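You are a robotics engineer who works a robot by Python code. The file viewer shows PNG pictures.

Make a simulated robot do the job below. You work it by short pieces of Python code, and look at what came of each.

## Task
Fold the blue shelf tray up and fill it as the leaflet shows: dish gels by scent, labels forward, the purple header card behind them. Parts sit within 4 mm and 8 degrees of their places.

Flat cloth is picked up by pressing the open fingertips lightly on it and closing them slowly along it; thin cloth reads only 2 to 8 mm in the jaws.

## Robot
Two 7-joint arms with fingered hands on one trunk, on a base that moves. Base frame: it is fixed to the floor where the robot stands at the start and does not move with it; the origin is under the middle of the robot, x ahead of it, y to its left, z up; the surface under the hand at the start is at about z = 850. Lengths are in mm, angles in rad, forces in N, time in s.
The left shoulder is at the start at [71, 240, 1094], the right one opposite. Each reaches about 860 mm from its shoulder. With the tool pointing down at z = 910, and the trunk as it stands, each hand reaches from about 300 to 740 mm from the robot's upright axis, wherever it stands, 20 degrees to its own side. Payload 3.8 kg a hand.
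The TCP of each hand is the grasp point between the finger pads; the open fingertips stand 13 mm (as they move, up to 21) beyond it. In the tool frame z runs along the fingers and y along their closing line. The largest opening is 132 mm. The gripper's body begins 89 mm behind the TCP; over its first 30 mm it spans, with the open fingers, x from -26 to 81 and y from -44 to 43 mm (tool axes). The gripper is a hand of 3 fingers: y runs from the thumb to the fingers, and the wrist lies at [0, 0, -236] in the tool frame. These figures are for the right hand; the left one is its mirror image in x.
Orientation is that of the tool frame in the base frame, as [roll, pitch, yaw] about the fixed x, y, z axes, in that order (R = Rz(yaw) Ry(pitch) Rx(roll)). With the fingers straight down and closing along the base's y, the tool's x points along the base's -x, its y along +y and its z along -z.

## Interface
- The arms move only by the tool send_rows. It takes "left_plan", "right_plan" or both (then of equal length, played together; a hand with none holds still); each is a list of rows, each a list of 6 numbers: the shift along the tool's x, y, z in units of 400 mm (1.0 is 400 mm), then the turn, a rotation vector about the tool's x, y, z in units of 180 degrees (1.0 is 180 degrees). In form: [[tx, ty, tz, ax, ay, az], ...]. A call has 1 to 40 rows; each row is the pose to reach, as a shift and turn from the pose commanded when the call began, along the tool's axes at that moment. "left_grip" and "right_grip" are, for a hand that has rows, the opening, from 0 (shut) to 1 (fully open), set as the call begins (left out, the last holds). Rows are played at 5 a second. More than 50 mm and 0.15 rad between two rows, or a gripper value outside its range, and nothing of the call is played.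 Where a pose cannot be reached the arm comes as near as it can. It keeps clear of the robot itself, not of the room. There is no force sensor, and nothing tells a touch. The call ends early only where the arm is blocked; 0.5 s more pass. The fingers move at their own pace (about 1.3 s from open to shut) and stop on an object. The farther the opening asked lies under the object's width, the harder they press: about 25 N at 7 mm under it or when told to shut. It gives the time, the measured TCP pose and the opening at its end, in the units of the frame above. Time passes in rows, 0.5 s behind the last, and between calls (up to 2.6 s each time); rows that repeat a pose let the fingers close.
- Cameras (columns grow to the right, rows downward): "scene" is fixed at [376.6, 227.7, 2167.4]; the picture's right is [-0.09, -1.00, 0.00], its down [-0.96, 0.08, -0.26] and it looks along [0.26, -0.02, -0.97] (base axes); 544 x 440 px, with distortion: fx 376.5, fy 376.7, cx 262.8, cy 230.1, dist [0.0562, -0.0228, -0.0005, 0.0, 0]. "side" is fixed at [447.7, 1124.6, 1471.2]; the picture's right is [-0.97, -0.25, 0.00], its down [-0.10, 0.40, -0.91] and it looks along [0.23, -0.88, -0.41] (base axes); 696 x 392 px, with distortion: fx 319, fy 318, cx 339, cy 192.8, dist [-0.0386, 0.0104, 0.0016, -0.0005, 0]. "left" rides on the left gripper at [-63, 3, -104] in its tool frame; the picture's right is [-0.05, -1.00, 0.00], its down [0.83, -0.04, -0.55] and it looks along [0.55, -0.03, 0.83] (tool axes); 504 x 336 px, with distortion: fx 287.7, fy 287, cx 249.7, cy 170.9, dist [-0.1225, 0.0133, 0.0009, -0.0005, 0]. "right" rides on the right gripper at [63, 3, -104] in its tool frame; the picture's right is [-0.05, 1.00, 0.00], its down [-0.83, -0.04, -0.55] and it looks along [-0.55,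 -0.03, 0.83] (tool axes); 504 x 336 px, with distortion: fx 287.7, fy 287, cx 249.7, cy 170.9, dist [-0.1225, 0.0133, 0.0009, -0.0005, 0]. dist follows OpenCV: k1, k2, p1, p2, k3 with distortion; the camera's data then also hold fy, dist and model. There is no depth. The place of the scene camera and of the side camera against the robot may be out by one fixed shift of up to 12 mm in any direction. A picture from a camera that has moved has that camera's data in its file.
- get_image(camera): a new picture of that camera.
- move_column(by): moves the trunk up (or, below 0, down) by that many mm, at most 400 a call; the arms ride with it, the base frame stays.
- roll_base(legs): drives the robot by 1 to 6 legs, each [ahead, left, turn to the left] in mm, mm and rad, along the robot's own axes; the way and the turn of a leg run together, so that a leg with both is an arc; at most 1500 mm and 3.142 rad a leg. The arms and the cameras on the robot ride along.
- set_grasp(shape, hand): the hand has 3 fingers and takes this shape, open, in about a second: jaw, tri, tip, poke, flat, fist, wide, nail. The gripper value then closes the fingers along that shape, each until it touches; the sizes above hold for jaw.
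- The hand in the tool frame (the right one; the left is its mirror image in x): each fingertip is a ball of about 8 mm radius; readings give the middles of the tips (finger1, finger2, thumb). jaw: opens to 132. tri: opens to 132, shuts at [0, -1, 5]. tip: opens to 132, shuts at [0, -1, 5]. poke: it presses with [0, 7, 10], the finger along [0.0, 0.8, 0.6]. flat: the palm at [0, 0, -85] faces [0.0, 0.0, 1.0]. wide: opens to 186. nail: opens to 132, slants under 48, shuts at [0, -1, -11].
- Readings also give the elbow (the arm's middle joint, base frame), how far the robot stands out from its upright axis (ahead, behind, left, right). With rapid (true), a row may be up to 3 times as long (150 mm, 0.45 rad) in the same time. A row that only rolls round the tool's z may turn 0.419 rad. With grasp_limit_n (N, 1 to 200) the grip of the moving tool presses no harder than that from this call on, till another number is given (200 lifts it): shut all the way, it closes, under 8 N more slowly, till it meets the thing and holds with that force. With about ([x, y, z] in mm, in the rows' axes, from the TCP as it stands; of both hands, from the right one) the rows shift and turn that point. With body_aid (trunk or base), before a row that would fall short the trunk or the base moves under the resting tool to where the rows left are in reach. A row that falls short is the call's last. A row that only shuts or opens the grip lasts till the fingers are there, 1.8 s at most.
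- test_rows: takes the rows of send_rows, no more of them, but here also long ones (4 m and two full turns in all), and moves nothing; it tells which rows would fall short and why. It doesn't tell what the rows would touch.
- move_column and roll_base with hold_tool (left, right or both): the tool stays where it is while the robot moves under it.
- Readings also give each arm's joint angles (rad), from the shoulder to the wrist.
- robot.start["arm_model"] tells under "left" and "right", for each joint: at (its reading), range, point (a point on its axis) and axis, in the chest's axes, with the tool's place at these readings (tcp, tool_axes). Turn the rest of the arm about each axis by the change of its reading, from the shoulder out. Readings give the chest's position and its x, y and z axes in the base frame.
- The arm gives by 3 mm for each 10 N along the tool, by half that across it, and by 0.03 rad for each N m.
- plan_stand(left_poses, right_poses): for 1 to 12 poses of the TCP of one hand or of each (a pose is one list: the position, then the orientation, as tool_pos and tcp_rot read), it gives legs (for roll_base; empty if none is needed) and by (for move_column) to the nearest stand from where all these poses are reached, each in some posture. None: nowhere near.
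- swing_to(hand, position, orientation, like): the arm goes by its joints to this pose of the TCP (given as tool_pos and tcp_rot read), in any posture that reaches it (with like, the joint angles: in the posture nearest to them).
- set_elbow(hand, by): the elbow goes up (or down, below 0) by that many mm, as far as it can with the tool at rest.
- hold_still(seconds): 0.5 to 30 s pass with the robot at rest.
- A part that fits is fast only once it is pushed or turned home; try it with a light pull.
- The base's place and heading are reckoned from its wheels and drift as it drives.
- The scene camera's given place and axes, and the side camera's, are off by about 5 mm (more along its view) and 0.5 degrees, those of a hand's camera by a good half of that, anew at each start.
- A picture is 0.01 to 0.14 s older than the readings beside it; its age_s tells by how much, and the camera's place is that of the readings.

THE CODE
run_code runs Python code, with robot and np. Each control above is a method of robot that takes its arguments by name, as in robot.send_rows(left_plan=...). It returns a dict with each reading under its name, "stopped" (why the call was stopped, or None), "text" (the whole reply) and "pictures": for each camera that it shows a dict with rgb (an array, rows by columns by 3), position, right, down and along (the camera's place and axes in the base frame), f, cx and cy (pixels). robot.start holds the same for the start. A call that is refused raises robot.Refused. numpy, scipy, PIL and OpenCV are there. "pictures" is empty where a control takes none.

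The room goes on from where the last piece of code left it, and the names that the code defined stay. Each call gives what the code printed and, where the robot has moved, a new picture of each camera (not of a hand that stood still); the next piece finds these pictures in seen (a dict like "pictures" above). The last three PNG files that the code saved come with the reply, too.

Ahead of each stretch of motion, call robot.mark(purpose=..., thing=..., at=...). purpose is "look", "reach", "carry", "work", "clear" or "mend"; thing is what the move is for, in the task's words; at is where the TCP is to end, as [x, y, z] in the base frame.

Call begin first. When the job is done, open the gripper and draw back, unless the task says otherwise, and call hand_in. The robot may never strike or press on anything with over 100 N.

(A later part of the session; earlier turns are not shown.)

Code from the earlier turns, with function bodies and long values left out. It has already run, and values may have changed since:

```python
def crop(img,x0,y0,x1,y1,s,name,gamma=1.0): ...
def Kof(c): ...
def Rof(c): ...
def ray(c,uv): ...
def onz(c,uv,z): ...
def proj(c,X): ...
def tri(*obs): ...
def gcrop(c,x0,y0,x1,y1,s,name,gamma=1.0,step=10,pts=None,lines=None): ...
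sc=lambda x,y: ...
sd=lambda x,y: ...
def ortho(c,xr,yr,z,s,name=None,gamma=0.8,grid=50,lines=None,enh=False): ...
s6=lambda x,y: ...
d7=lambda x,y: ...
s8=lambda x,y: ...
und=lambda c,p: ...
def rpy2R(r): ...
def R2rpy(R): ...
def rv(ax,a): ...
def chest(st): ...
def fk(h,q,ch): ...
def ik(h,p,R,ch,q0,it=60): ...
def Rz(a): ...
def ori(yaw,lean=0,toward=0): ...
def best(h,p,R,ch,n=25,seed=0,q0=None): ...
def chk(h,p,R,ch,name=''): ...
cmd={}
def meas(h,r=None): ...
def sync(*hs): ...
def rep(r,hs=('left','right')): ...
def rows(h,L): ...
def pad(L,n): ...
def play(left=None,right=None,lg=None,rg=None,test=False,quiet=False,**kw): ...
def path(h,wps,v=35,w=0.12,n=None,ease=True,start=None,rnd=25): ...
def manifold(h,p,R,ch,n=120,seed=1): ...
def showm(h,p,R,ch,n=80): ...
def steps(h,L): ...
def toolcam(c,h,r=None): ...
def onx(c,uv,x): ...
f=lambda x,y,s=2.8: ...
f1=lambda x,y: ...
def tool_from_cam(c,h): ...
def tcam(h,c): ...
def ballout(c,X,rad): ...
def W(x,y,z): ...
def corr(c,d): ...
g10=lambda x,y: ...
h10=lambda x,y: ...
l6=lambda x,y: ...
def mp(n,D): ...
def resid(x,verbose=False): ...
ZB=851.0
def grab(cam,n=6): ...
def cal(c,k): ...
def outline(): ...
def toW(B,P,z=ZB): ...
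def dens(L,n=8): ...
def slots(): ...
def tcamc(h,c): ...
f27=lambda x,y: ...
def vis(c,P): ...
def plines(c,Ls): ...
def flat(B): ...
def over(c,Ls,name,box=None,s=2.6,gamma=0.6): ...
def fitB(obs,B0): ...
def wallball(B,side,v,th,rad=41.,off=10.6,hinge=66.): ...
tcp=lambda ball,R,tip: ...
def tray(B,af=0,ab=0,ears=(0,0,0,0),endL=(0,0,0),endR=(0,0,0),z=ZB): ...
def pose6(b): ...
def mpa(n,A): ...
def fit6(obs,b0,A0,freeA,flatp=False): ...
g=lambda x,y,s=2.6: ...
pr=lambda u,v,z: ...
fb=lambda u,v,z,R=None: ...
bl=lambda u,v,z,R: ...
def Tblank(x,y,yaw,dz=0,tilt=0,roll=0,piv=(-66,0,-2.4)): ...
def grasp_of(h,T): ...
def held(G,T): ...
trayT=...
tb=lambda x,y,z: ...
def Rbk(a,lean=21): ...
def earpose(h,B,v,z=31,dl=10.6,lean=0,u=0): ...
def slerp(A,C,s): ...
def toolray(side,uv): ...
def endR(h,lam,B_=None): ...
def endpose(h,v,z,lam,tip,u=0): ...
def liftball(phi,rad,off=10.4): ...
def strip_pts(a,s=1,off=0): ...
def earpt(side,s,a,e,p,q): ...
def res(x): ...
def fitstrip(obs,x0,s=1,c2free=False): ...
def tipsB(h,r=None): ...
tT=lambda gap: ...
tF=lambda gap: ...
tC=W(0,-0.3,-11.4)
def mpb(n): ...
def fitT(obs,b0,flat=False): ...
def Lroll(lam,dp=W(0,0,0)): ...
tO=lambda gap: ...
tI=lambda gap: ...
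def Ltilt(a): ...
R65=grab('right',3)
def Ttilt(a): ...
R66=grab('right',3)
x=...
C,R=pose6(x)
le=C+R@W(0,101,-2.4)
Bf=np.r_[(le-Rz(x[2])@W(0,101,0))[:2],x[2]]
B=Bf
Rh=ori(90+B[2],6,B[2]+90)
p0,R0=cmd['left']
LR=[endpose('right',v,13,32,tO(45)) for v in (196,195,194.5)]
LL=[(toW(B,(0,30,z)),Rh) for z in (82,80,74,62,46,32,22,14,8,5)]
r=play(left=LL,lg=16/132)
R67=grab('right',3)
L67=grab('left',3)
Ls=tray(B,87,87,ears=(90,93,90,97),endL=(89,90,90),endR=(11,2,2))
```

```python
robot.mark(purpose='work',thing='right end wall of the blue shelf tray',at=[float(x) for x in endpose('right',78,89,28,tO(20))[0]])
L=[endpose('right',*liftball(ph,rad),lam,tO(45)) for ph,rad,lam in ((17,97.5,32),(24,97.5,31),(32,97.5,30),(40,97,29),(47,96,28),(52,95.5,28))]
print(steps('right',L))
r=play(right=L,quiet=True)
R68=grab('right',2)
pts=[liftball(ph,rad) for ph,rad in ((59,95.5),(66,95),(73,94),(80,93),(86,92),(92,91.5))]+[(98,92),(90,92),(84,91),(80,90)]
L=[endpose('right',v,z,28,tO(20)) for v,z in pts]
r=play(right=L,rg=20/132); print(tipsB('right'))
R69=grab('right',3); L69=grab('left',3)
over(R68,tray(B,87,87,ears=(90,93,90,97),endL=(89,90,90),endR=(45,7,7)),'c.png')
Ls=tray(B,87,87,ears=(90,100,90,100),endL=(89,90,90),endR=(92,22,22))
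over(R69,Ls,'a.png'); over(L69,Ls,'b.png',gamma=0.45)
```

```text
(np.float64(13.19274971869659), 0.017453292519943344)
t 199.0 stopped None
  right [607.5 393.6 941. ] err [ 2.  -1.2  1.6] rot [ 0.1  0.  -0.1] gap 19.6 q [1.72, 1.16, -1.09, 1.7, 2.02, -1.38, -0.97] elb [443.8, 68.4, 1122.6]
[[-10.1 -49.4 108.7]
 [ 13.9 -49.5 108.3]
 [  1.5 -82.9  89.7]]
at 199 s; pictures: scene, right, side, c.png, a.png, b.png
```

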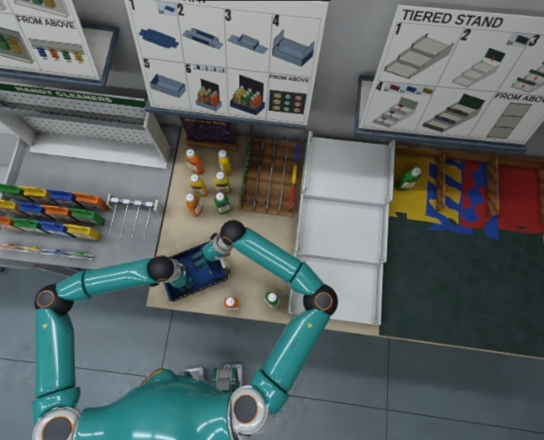

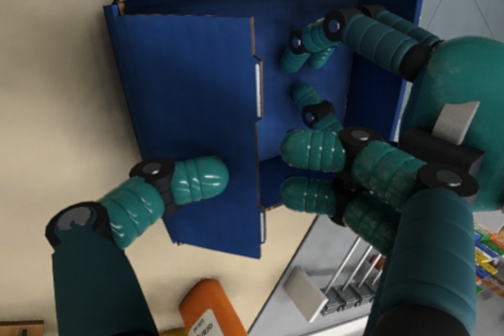

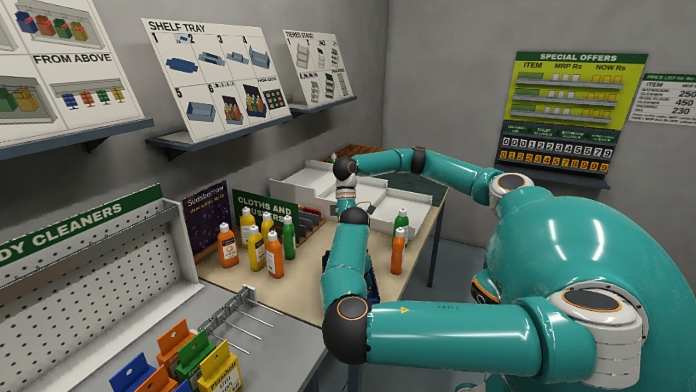

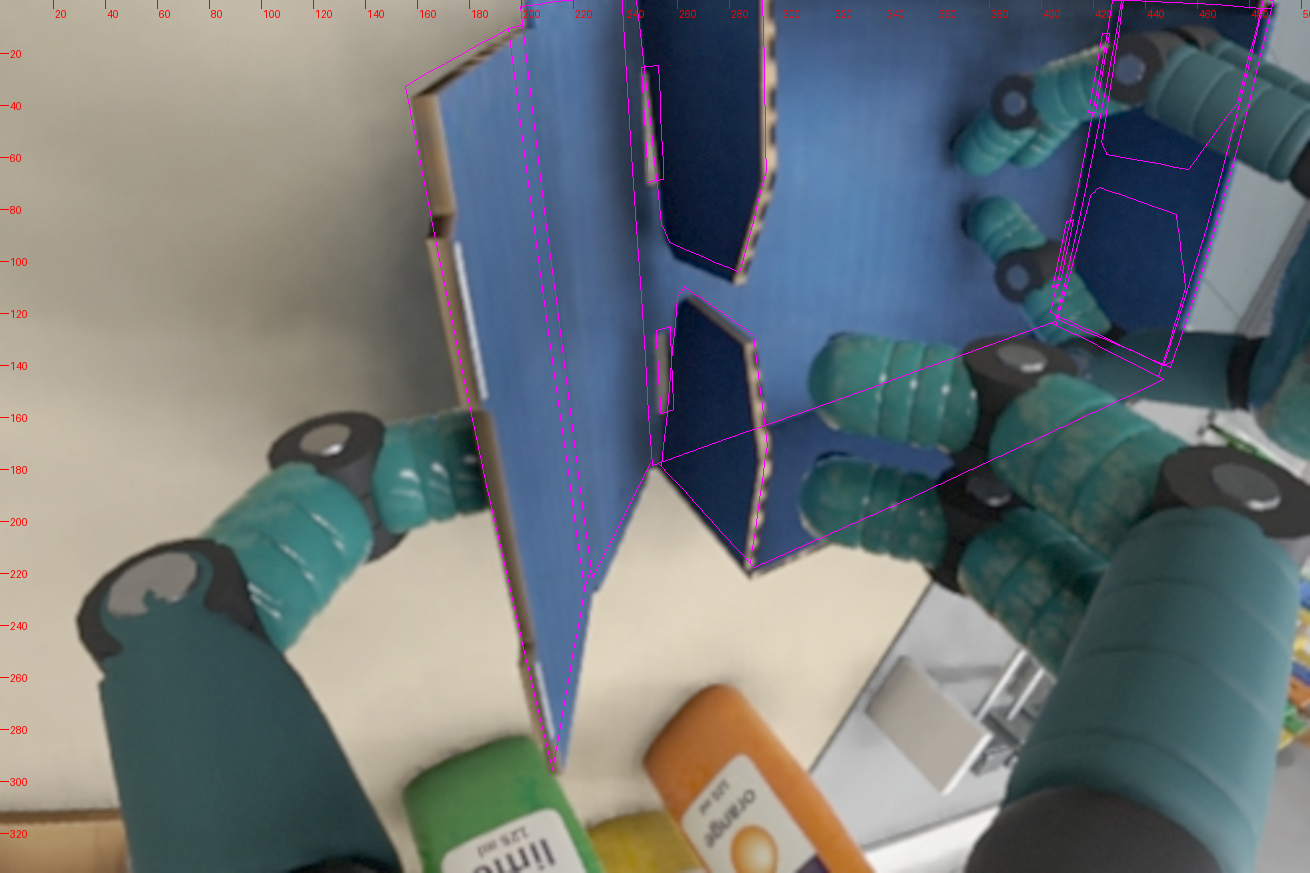

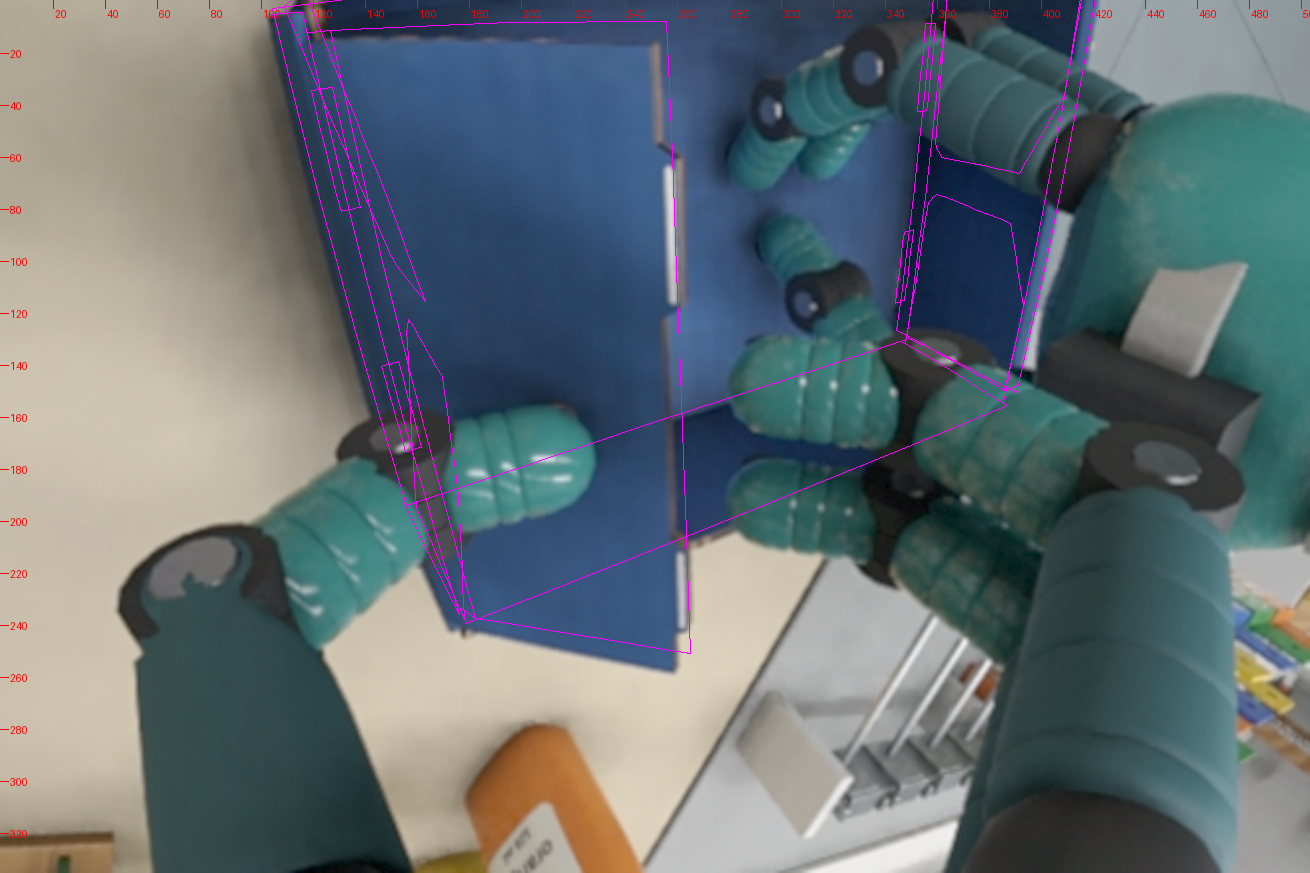

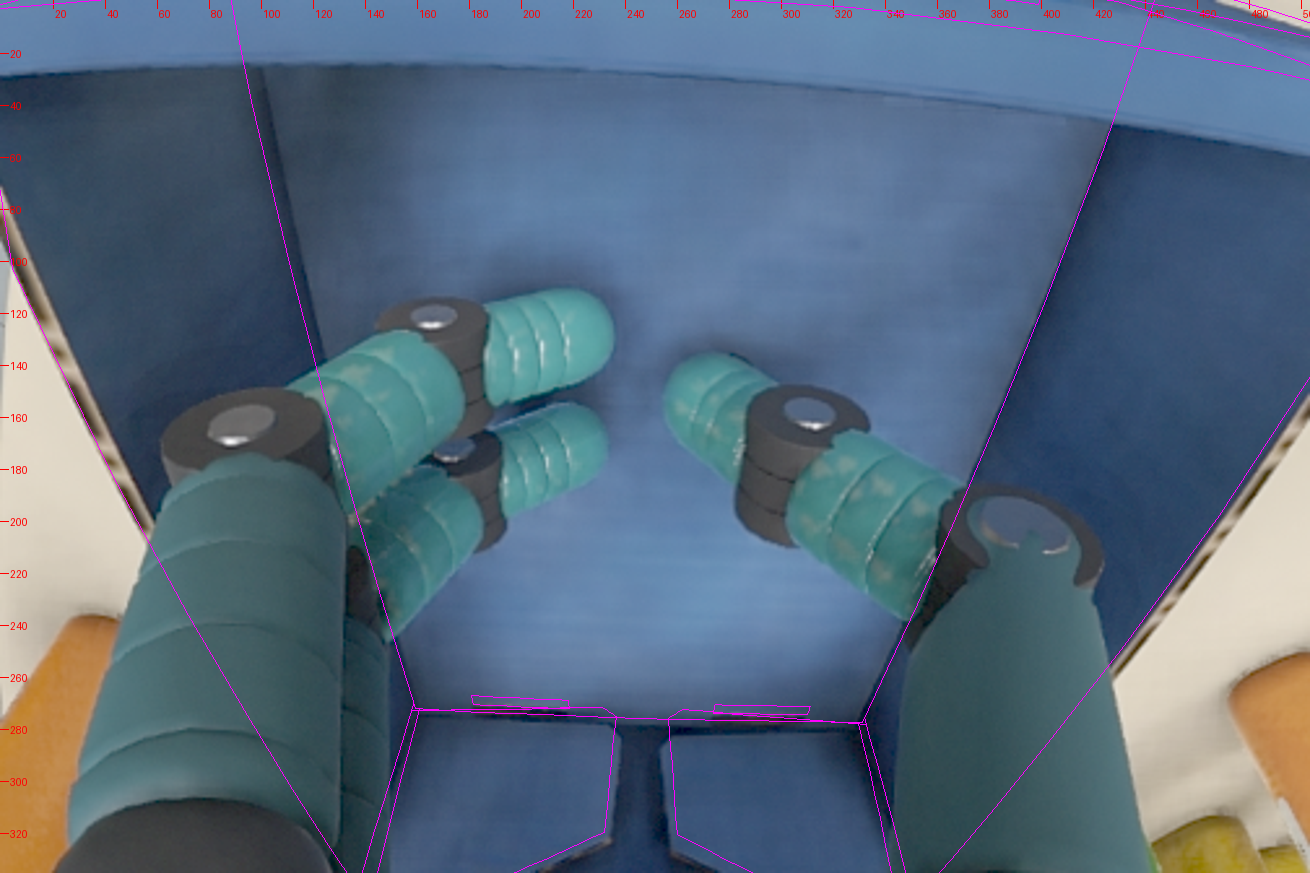

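```python
robot.mark(purpose='work',thing='right inner flap of the blue shelf tray',at=[float(x) for x in endpose('right',109,15,0,tO(10))[0]])
L=[endpose('right',v,z,lam,tO(20)) for v,z,lam in ((76,86,27),(73,80,26),(71.5,75.5,25),(71,72.5,24))]
r=play(right=L,quiet=True); print(tipsB('right'))
R70=grab('right',2)
L=[endpose('right',v,z,lam,tI(5)) for v,z,lam in ((47,82,24),(52,79.5,21),(58,77,17),(63,74.5,13),(67,73,10),(70,72,8))]
r=play(right=L,rg=5/132); print(tipsB('right'))
R71=grab('right',3); L71=grab('left',3)
over(R70,tray(B,87,87,ears=(90,97,90,97),endL=(89,90,90),endR=(90,38,38)),'c.png')
Ls=tray(B,87,87,ears=(90,97,90,97),endL=(89,90,90),endR=(75,48,48))
over(R71,Ls,'a.png'); over(L71,Ls,'b.png',gamma=0.45)
```

```text
[[ -9.3 -36.9  89.1]
 [ 14.7 -37.2  88.8]
 [  2.2 -69.7  76.6]]
t 201.9 stopped None
  right [613.  374.8 912.4] err [ 1.2 -0.4  2. ] rot [ 0.1 -0.1  0.1] gap 4.9 q [1.85, 1.1, -1.24, 1.77, 1.77, -1.48, -0.8] elb [460.9, 92.2, 1138.0]
[[-11.6 -69.6  73.5]
 [ 12.9 -68.1  72.9]
 [  0.8 -93.3  72.1]]
at 202 s; pictures: scene, right, side, c.png, a.png, b.png
```

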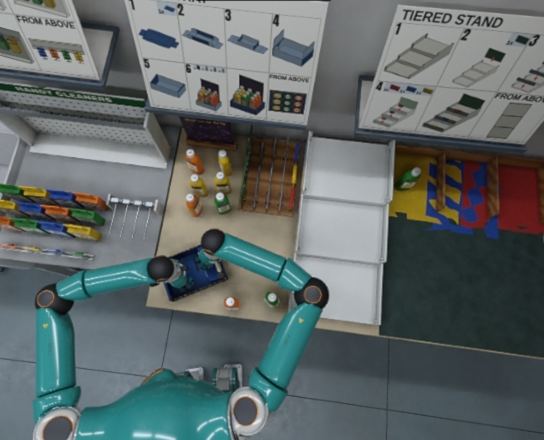

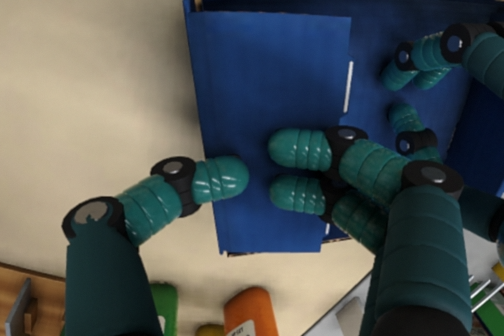

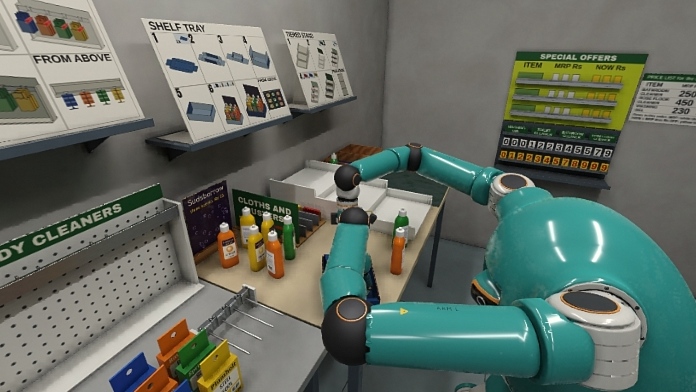

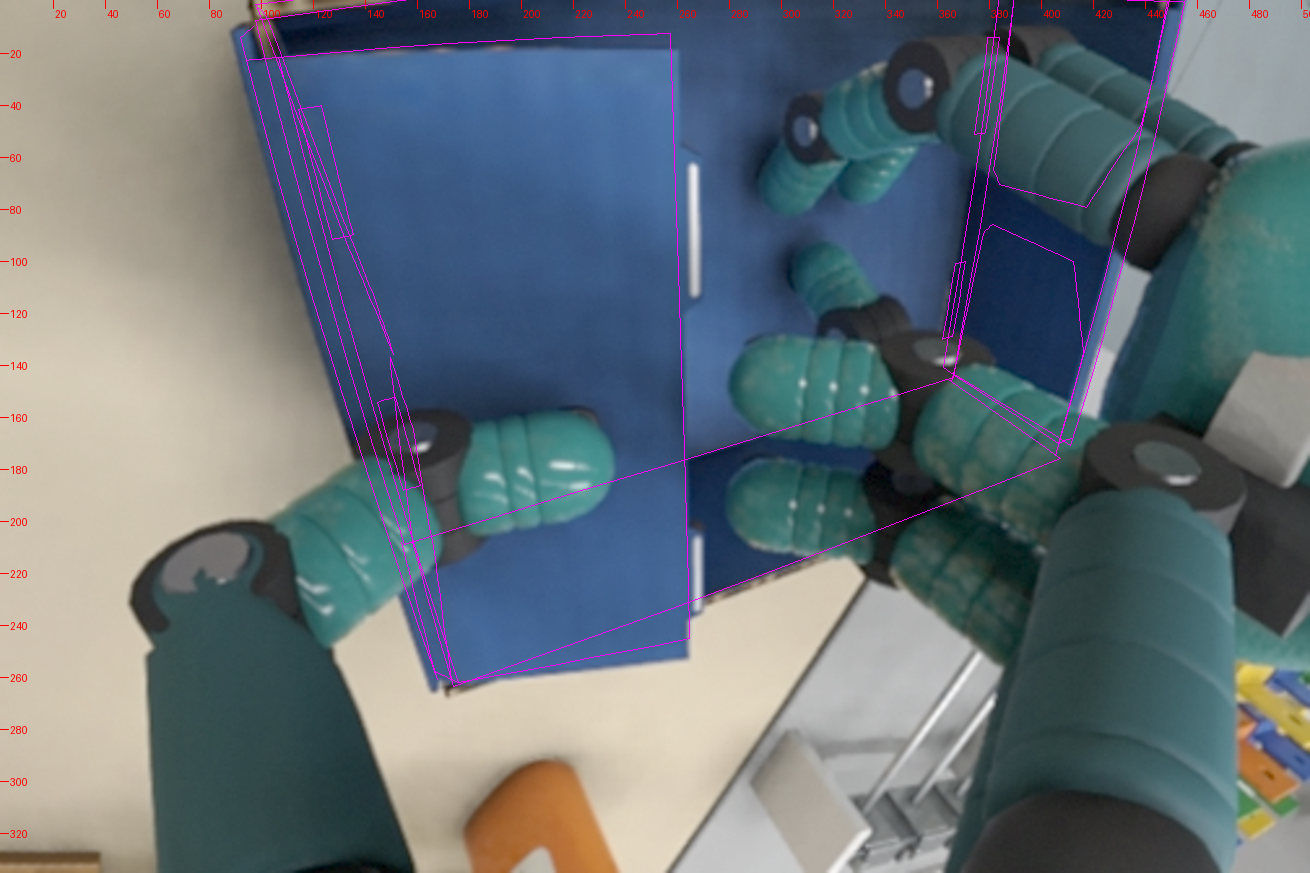

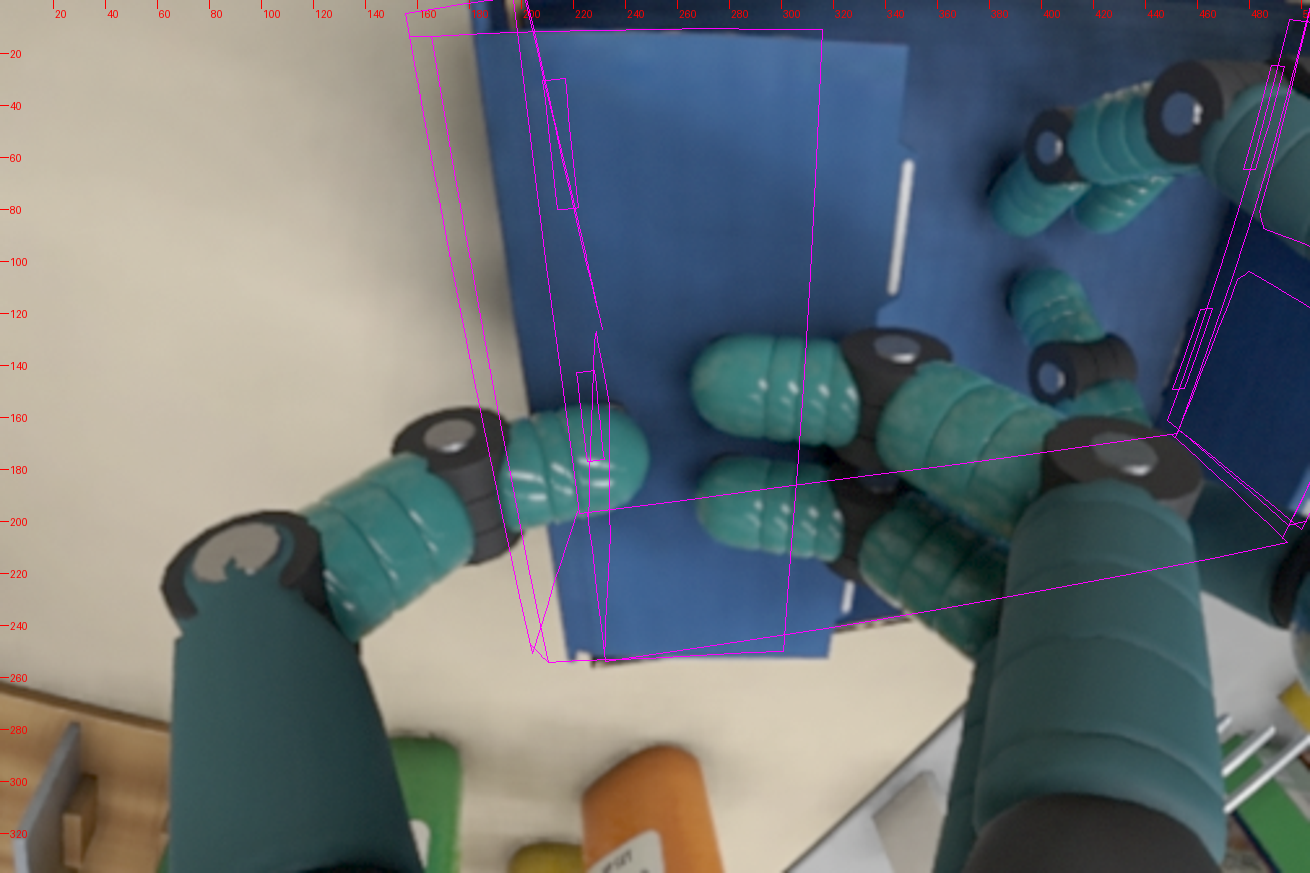

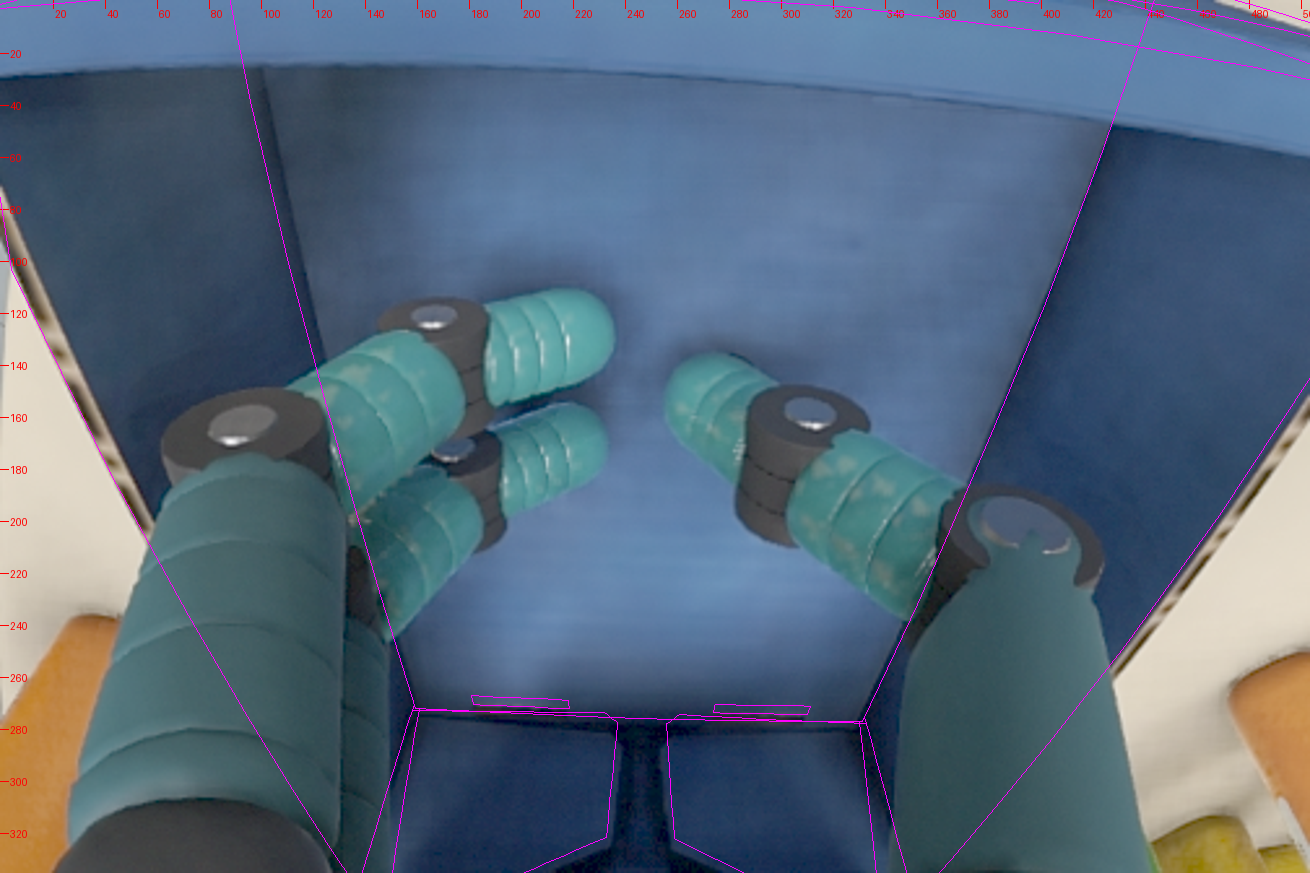

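```python
L=[endpose('right',v,z,lam,tI(41)) for v,z,lam in ((68.5,72,6),(68,72,10),(67,72,16),(65,72,22),(63,71.5,27))]
L+=[endpose('right',v,z,lam,tO(41)) for v,z,lam in ((111.5,41,28),(110.5,37,26),(110.3,35,22),(110.2,33.5,18))]
print(steps('right',L))
r=play(right=L,rg=41/132); T_=tipsB('right'); print(T_)
if meas('right')[0][2]-cmd['right'][0][2]<4.5:
    L=[endpose('right',v,z,lam,tO(41)) for v,z,lam in ((110,32,15),(110,29,11),(109.7,27,7),(109.5,26,5))]
    r=play(right=L); print(tipsB('right'))
R72=grab('right',3); L72=grab('left',3)
Ls=tray(B,87,87,ears=(90,93,90,93),endL=(89,90,90),endR=(88,68,68))
over(R72,Ls,'a.png'); over(L72,Ls,'b.png',gamma=0.45)
```

```text
(np.float64(16.906704548843237), 0.10471975511965978)
t 204.5 stopped None
  right [613.2 376.8 884.8] err [1.4 1.8 2.4] rot [ 0.2 -0.  -0.1] gap 39.6 q [1.72, 1.14, -1.21, 1.73, 1.84, -1.35, -0.93] elb [450.3, 74.5, 1116.1]
[[ -10.1  -56.    53. ]
 [  14.3  -55.4   52.3]
 [   1.5 -109.9   35.7]]
t 205.8 stopped None
  right [613.1 373.2 868.7] err [ 1.1 -1.3  0.7] rot [ 0.4  0.2 -0.1] gap 41.3 q [1.82, 1.07, -1.32, 1.78, 1.69, -1.42, -0.78] elb [469.1, 98.0, 1128.3]
[[ -10.9  -53.9   31.7]
 [  12.   -53.6   30.6]
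 [   0.5 -111.5   27.6]]
at 206 s; pictures: scene, right, side, a.png, b.png
```

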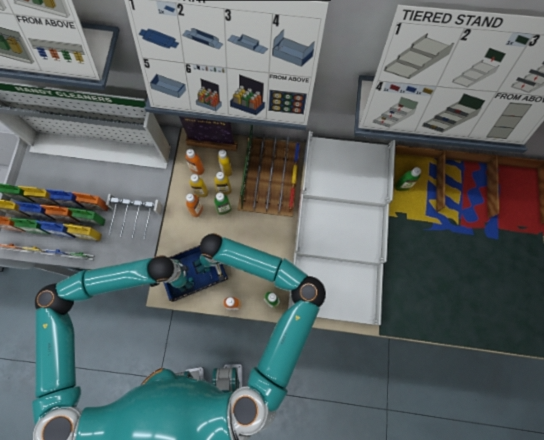

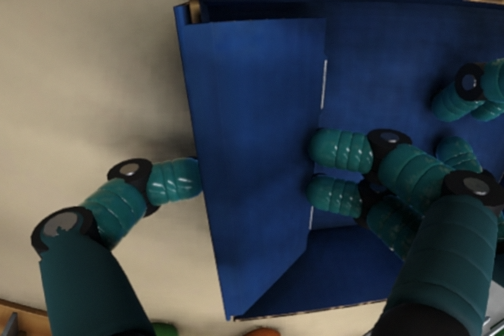

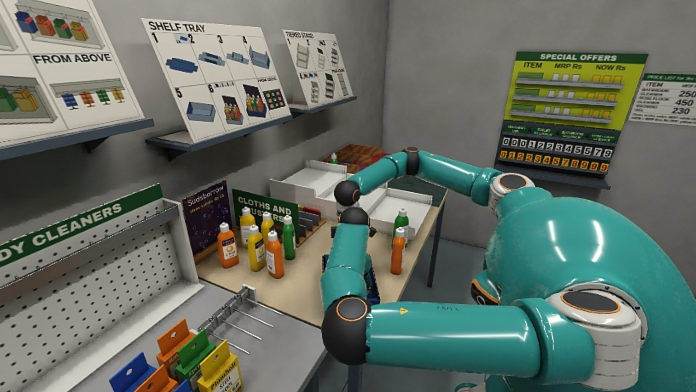

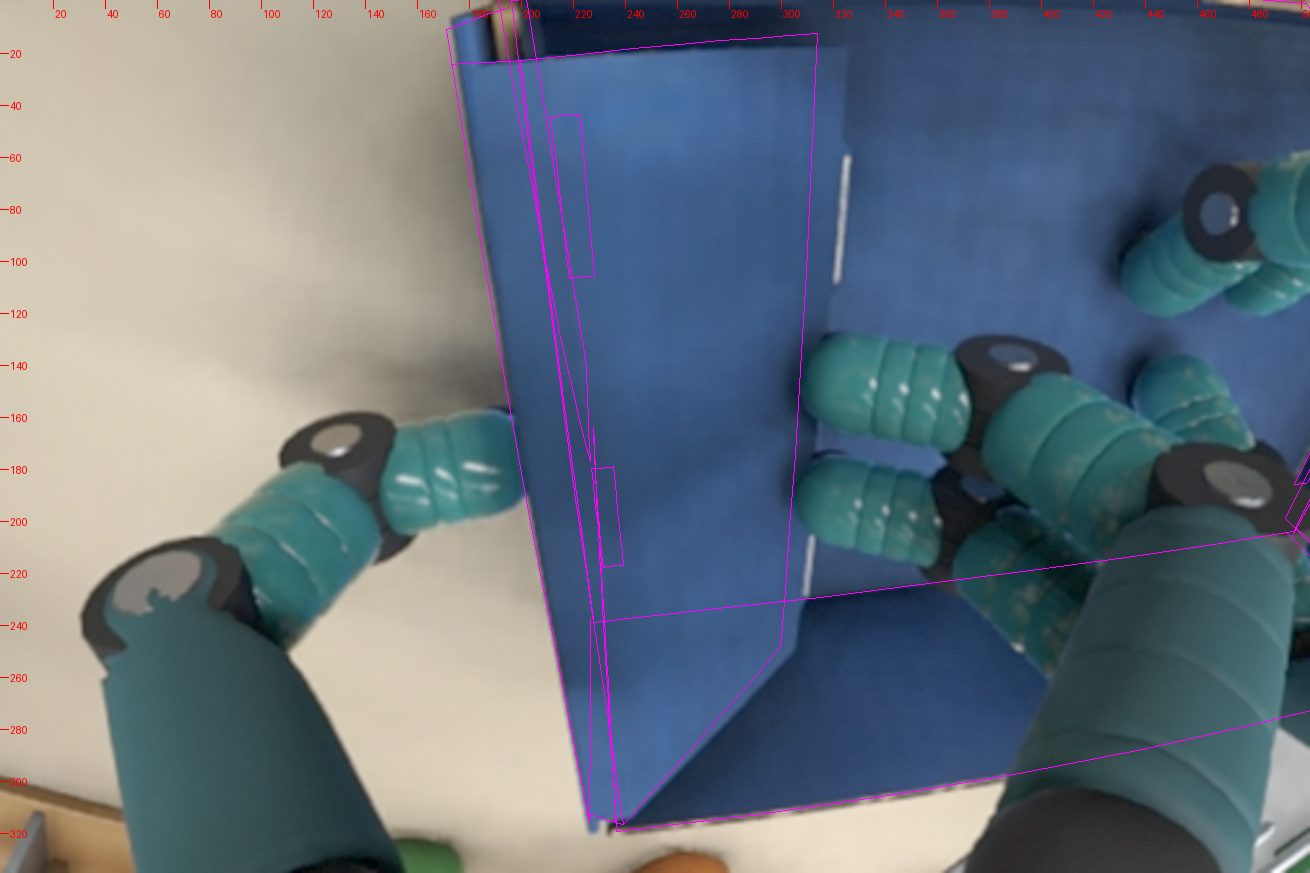

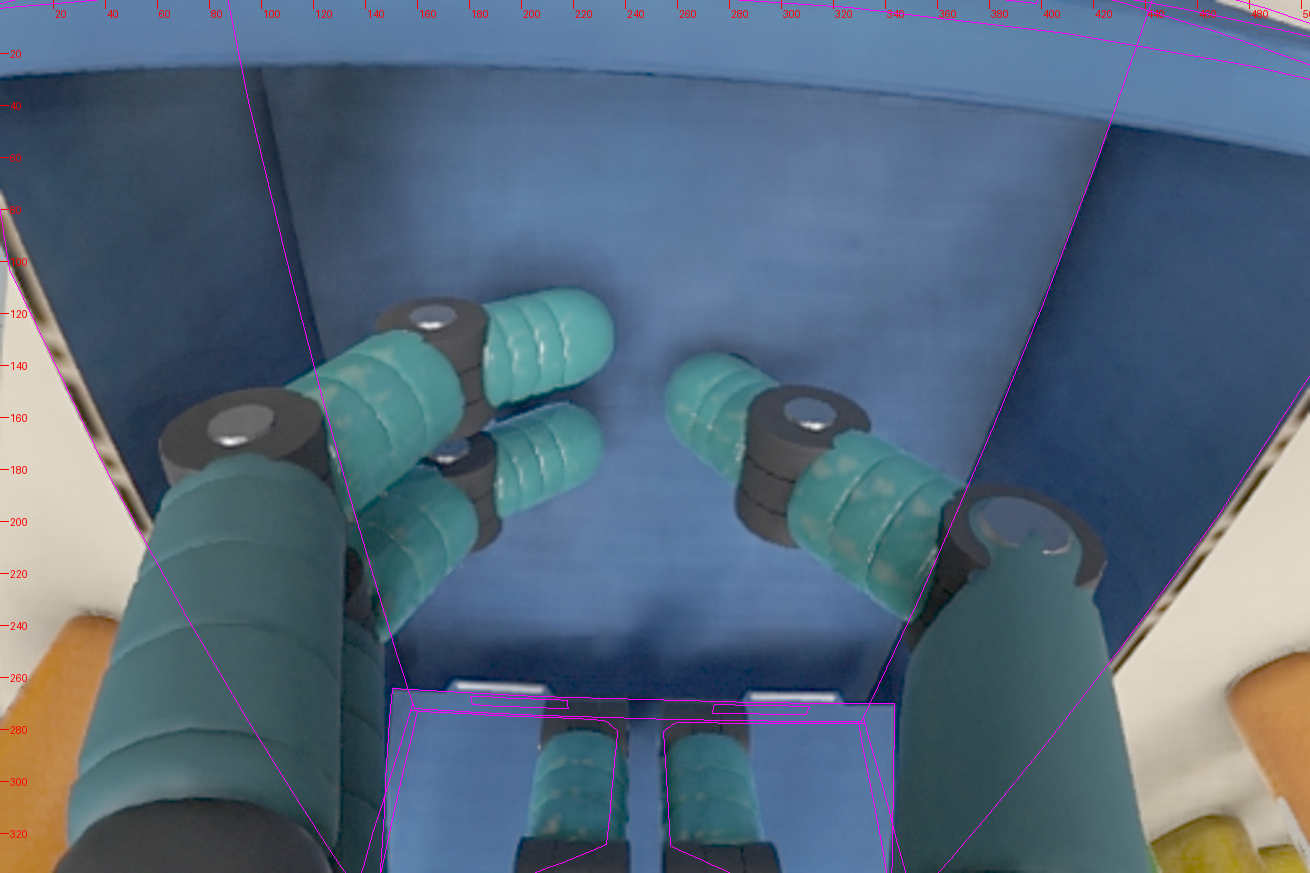

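```python
L=[endpose('right',v,z,lam,tO(25)) for v,z,lam in ((110,24,4),(110,20.5,2),(110,18,0))]
r=play(right=L,rg=25/132,quiet=True); print(tipsB('right'))
L=[endpose('right',v,z,lam,tC) for v,z,lam in ((93,18,1),(95.5,18.5,5),(96,18.5,10),(96,18.5,15),(96,18.5,19),(96,18.5,21),(96,18.5,21))]
r=play(right=L,rg=0); print(tipsB('right'))
R73=grab('right',3); L73=grab('left',4)
Ls=tray(B,87,87,ears=(90,90,90,90),endL=(89,90,90),endR=(89,90,90))
over(R73,Ls,'a.png')
gcrop(L73,130,230,350,336,6,'b.png',0.4,step=20)
gcrop(L67,130,230,350,336,6,'c.png',0.4,step=20)
```

```text
[[ -10.9  -63.1   20.7]
 [  13.3  -63.8   18.8]
 [   1.3 -113.8   21.8]]
t 208.8 stopped None
  right [614.8 364.3 859.3] err [-0.9  1.3  0.3] rot [ 0.  -0.2 -0.1] gap 23.3 q [1.66, 1.16, -1.21, 1.71, 1.86, -1.29, -1.02] elb [437.0, 64.5, 1101.3]
[[ -12.   -75.2   27. ]
 [  11.   -75.7   27.3]
 [  -0.8 -110.4   15.2]]
at 209 s; pictures: scene, right, side, a.png, b.png, c.png
```

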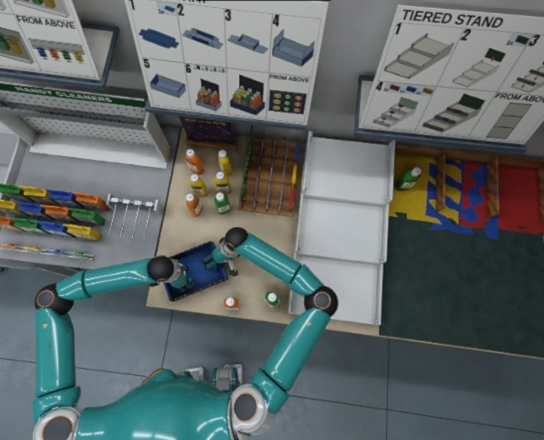

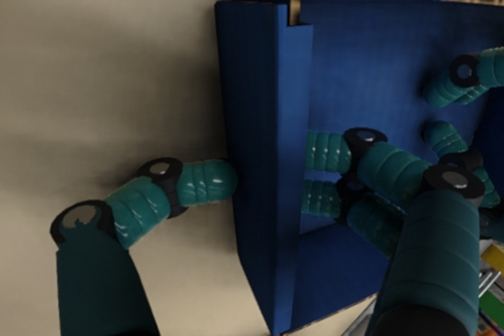

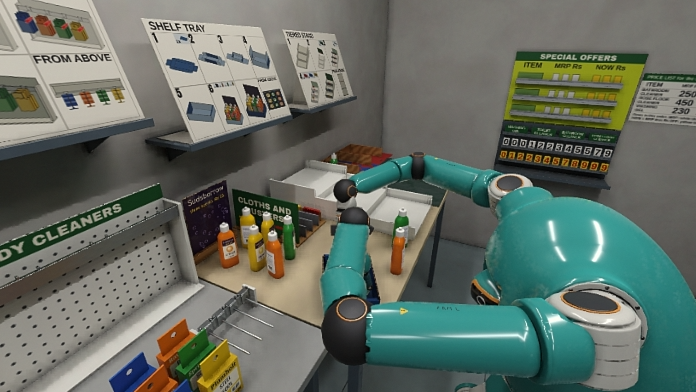

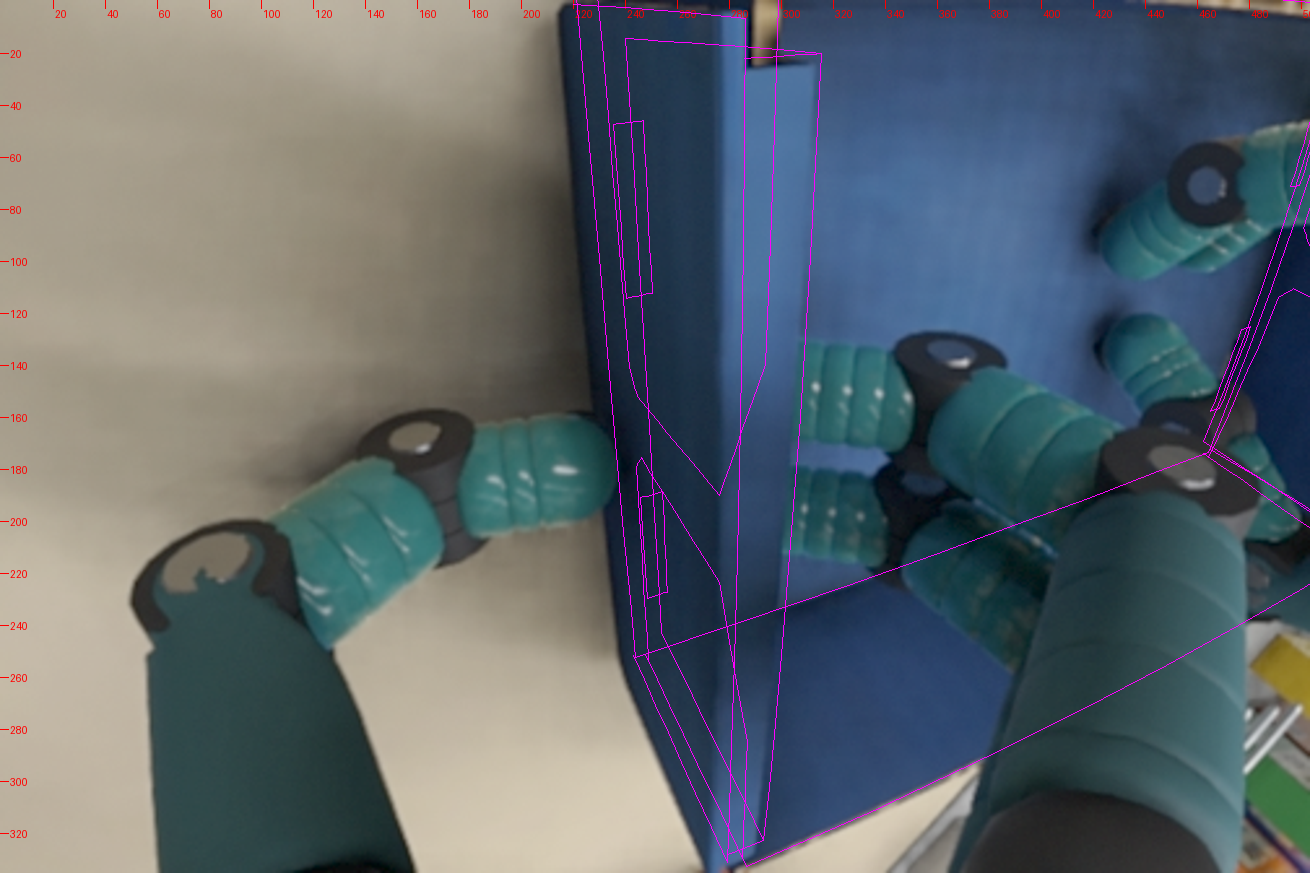

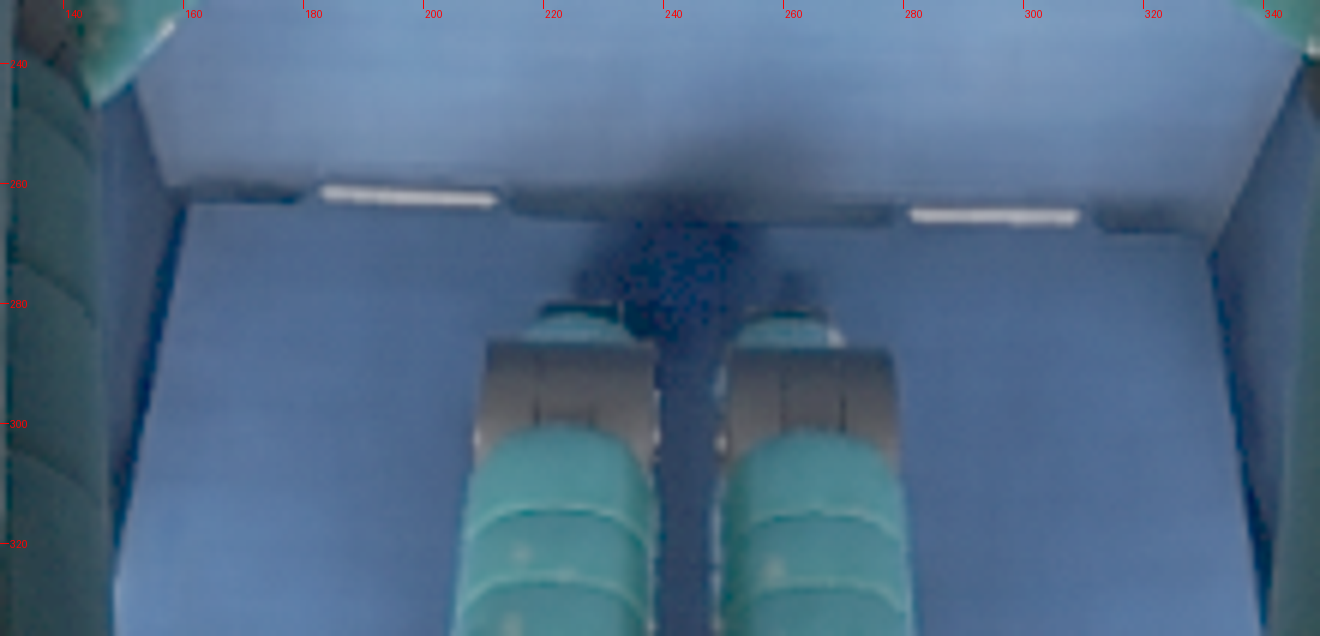

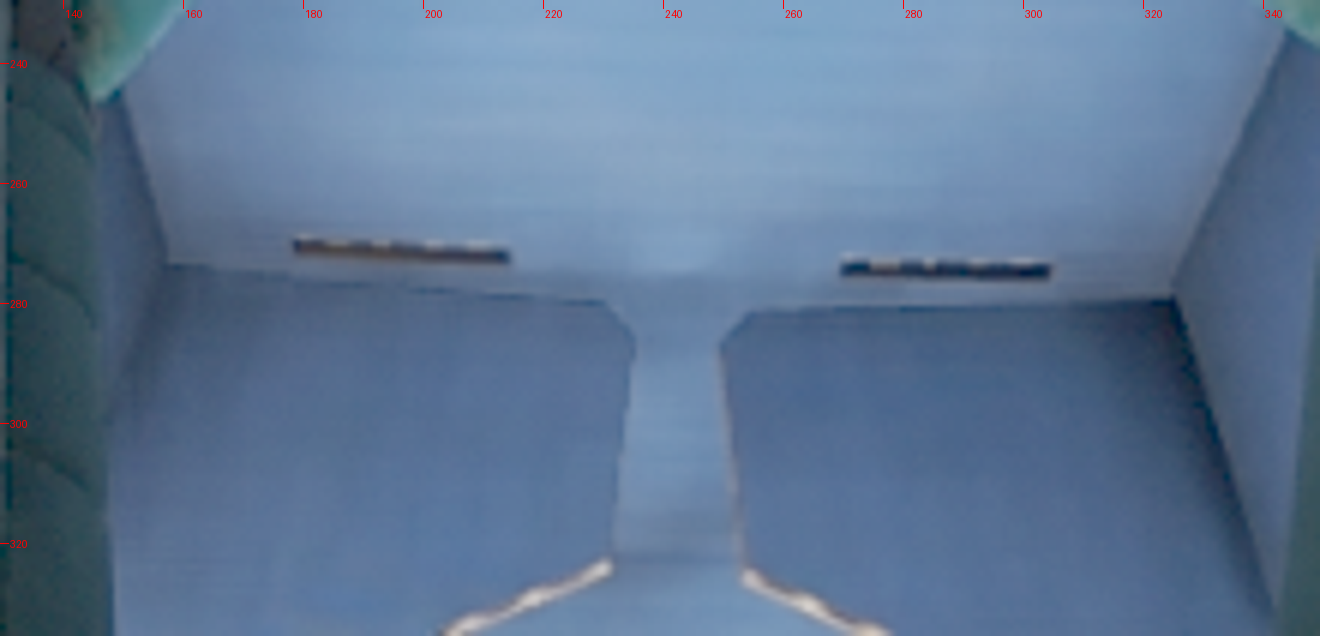

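```python
L=[endpose('right',v,z,lam,tC) for v,z,lam in ((92,18,16),(91,17,9),(90.5,15.5,2),(90.5,14,-4))]
r=play(right=L,rg=30/132,quiet=True); print(tipsB('right'))
L=[endpose('right',v,z,lam,tC) for v,z,lam in ((92,14,-4),(94,14,-4),(95.5,14,-4),(97,14,-3))]
r=play(right=L,rg=0); print(tipsB('right'))
if r['right_finger_gap']>12:
    L=[endpose('right',v,z,lam,tC) for v,z,lam in ((97.5,14.5,1),(98,15,6),(98,15.5,11),(98,16,16),(98,16,18))]
    r=play(right=L,rg=0); print(tipsB('right'))
R74=grab('right',3); L74=grab('left',4)
over(R74,Ls,'a.png')
gcrop(L74,130,230,350,336,6,'b.png',0.4,step=20)
```

```text
[[ -12.7  -67.1   15.8]
 [  12.6  -68.6   14.3]
 [   0.  -110.7   20.7]]
t 211.4 stopped None
  right [618.8 359.8 854.4] err [1.4 2.2 0.8] rot [-0.1 -0.   0.3] gap 27.3 q [1.85, 1.03, -1.39, 1.79, 1.58, -1.48, -0.72] elb [471.7, 110.4, 1128.5]
[[  -9.8  -71.9   12.9]
 [  13.2  -72.5   13.6]
 [   2.3 -113.8   18.4]]
t 212.9 stopped None
  right [618.3 361.7 857.4] err [1.8 1.1 1.1] rot [-0.2 -0.2  0. ] gap 22.3 q [1.69, 1.16, -1.24, 1.72, 1.83, -1.31, -0.98] elb [443.9, 70.7, 1105.8]
[[ -10.8  -76.3   24. ]
 [  14.4  -77.9   23.4]
 [   1.5 -112.1   15. ]]
at 213 s; pictures: scene, right, side, a.png, b.png
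```

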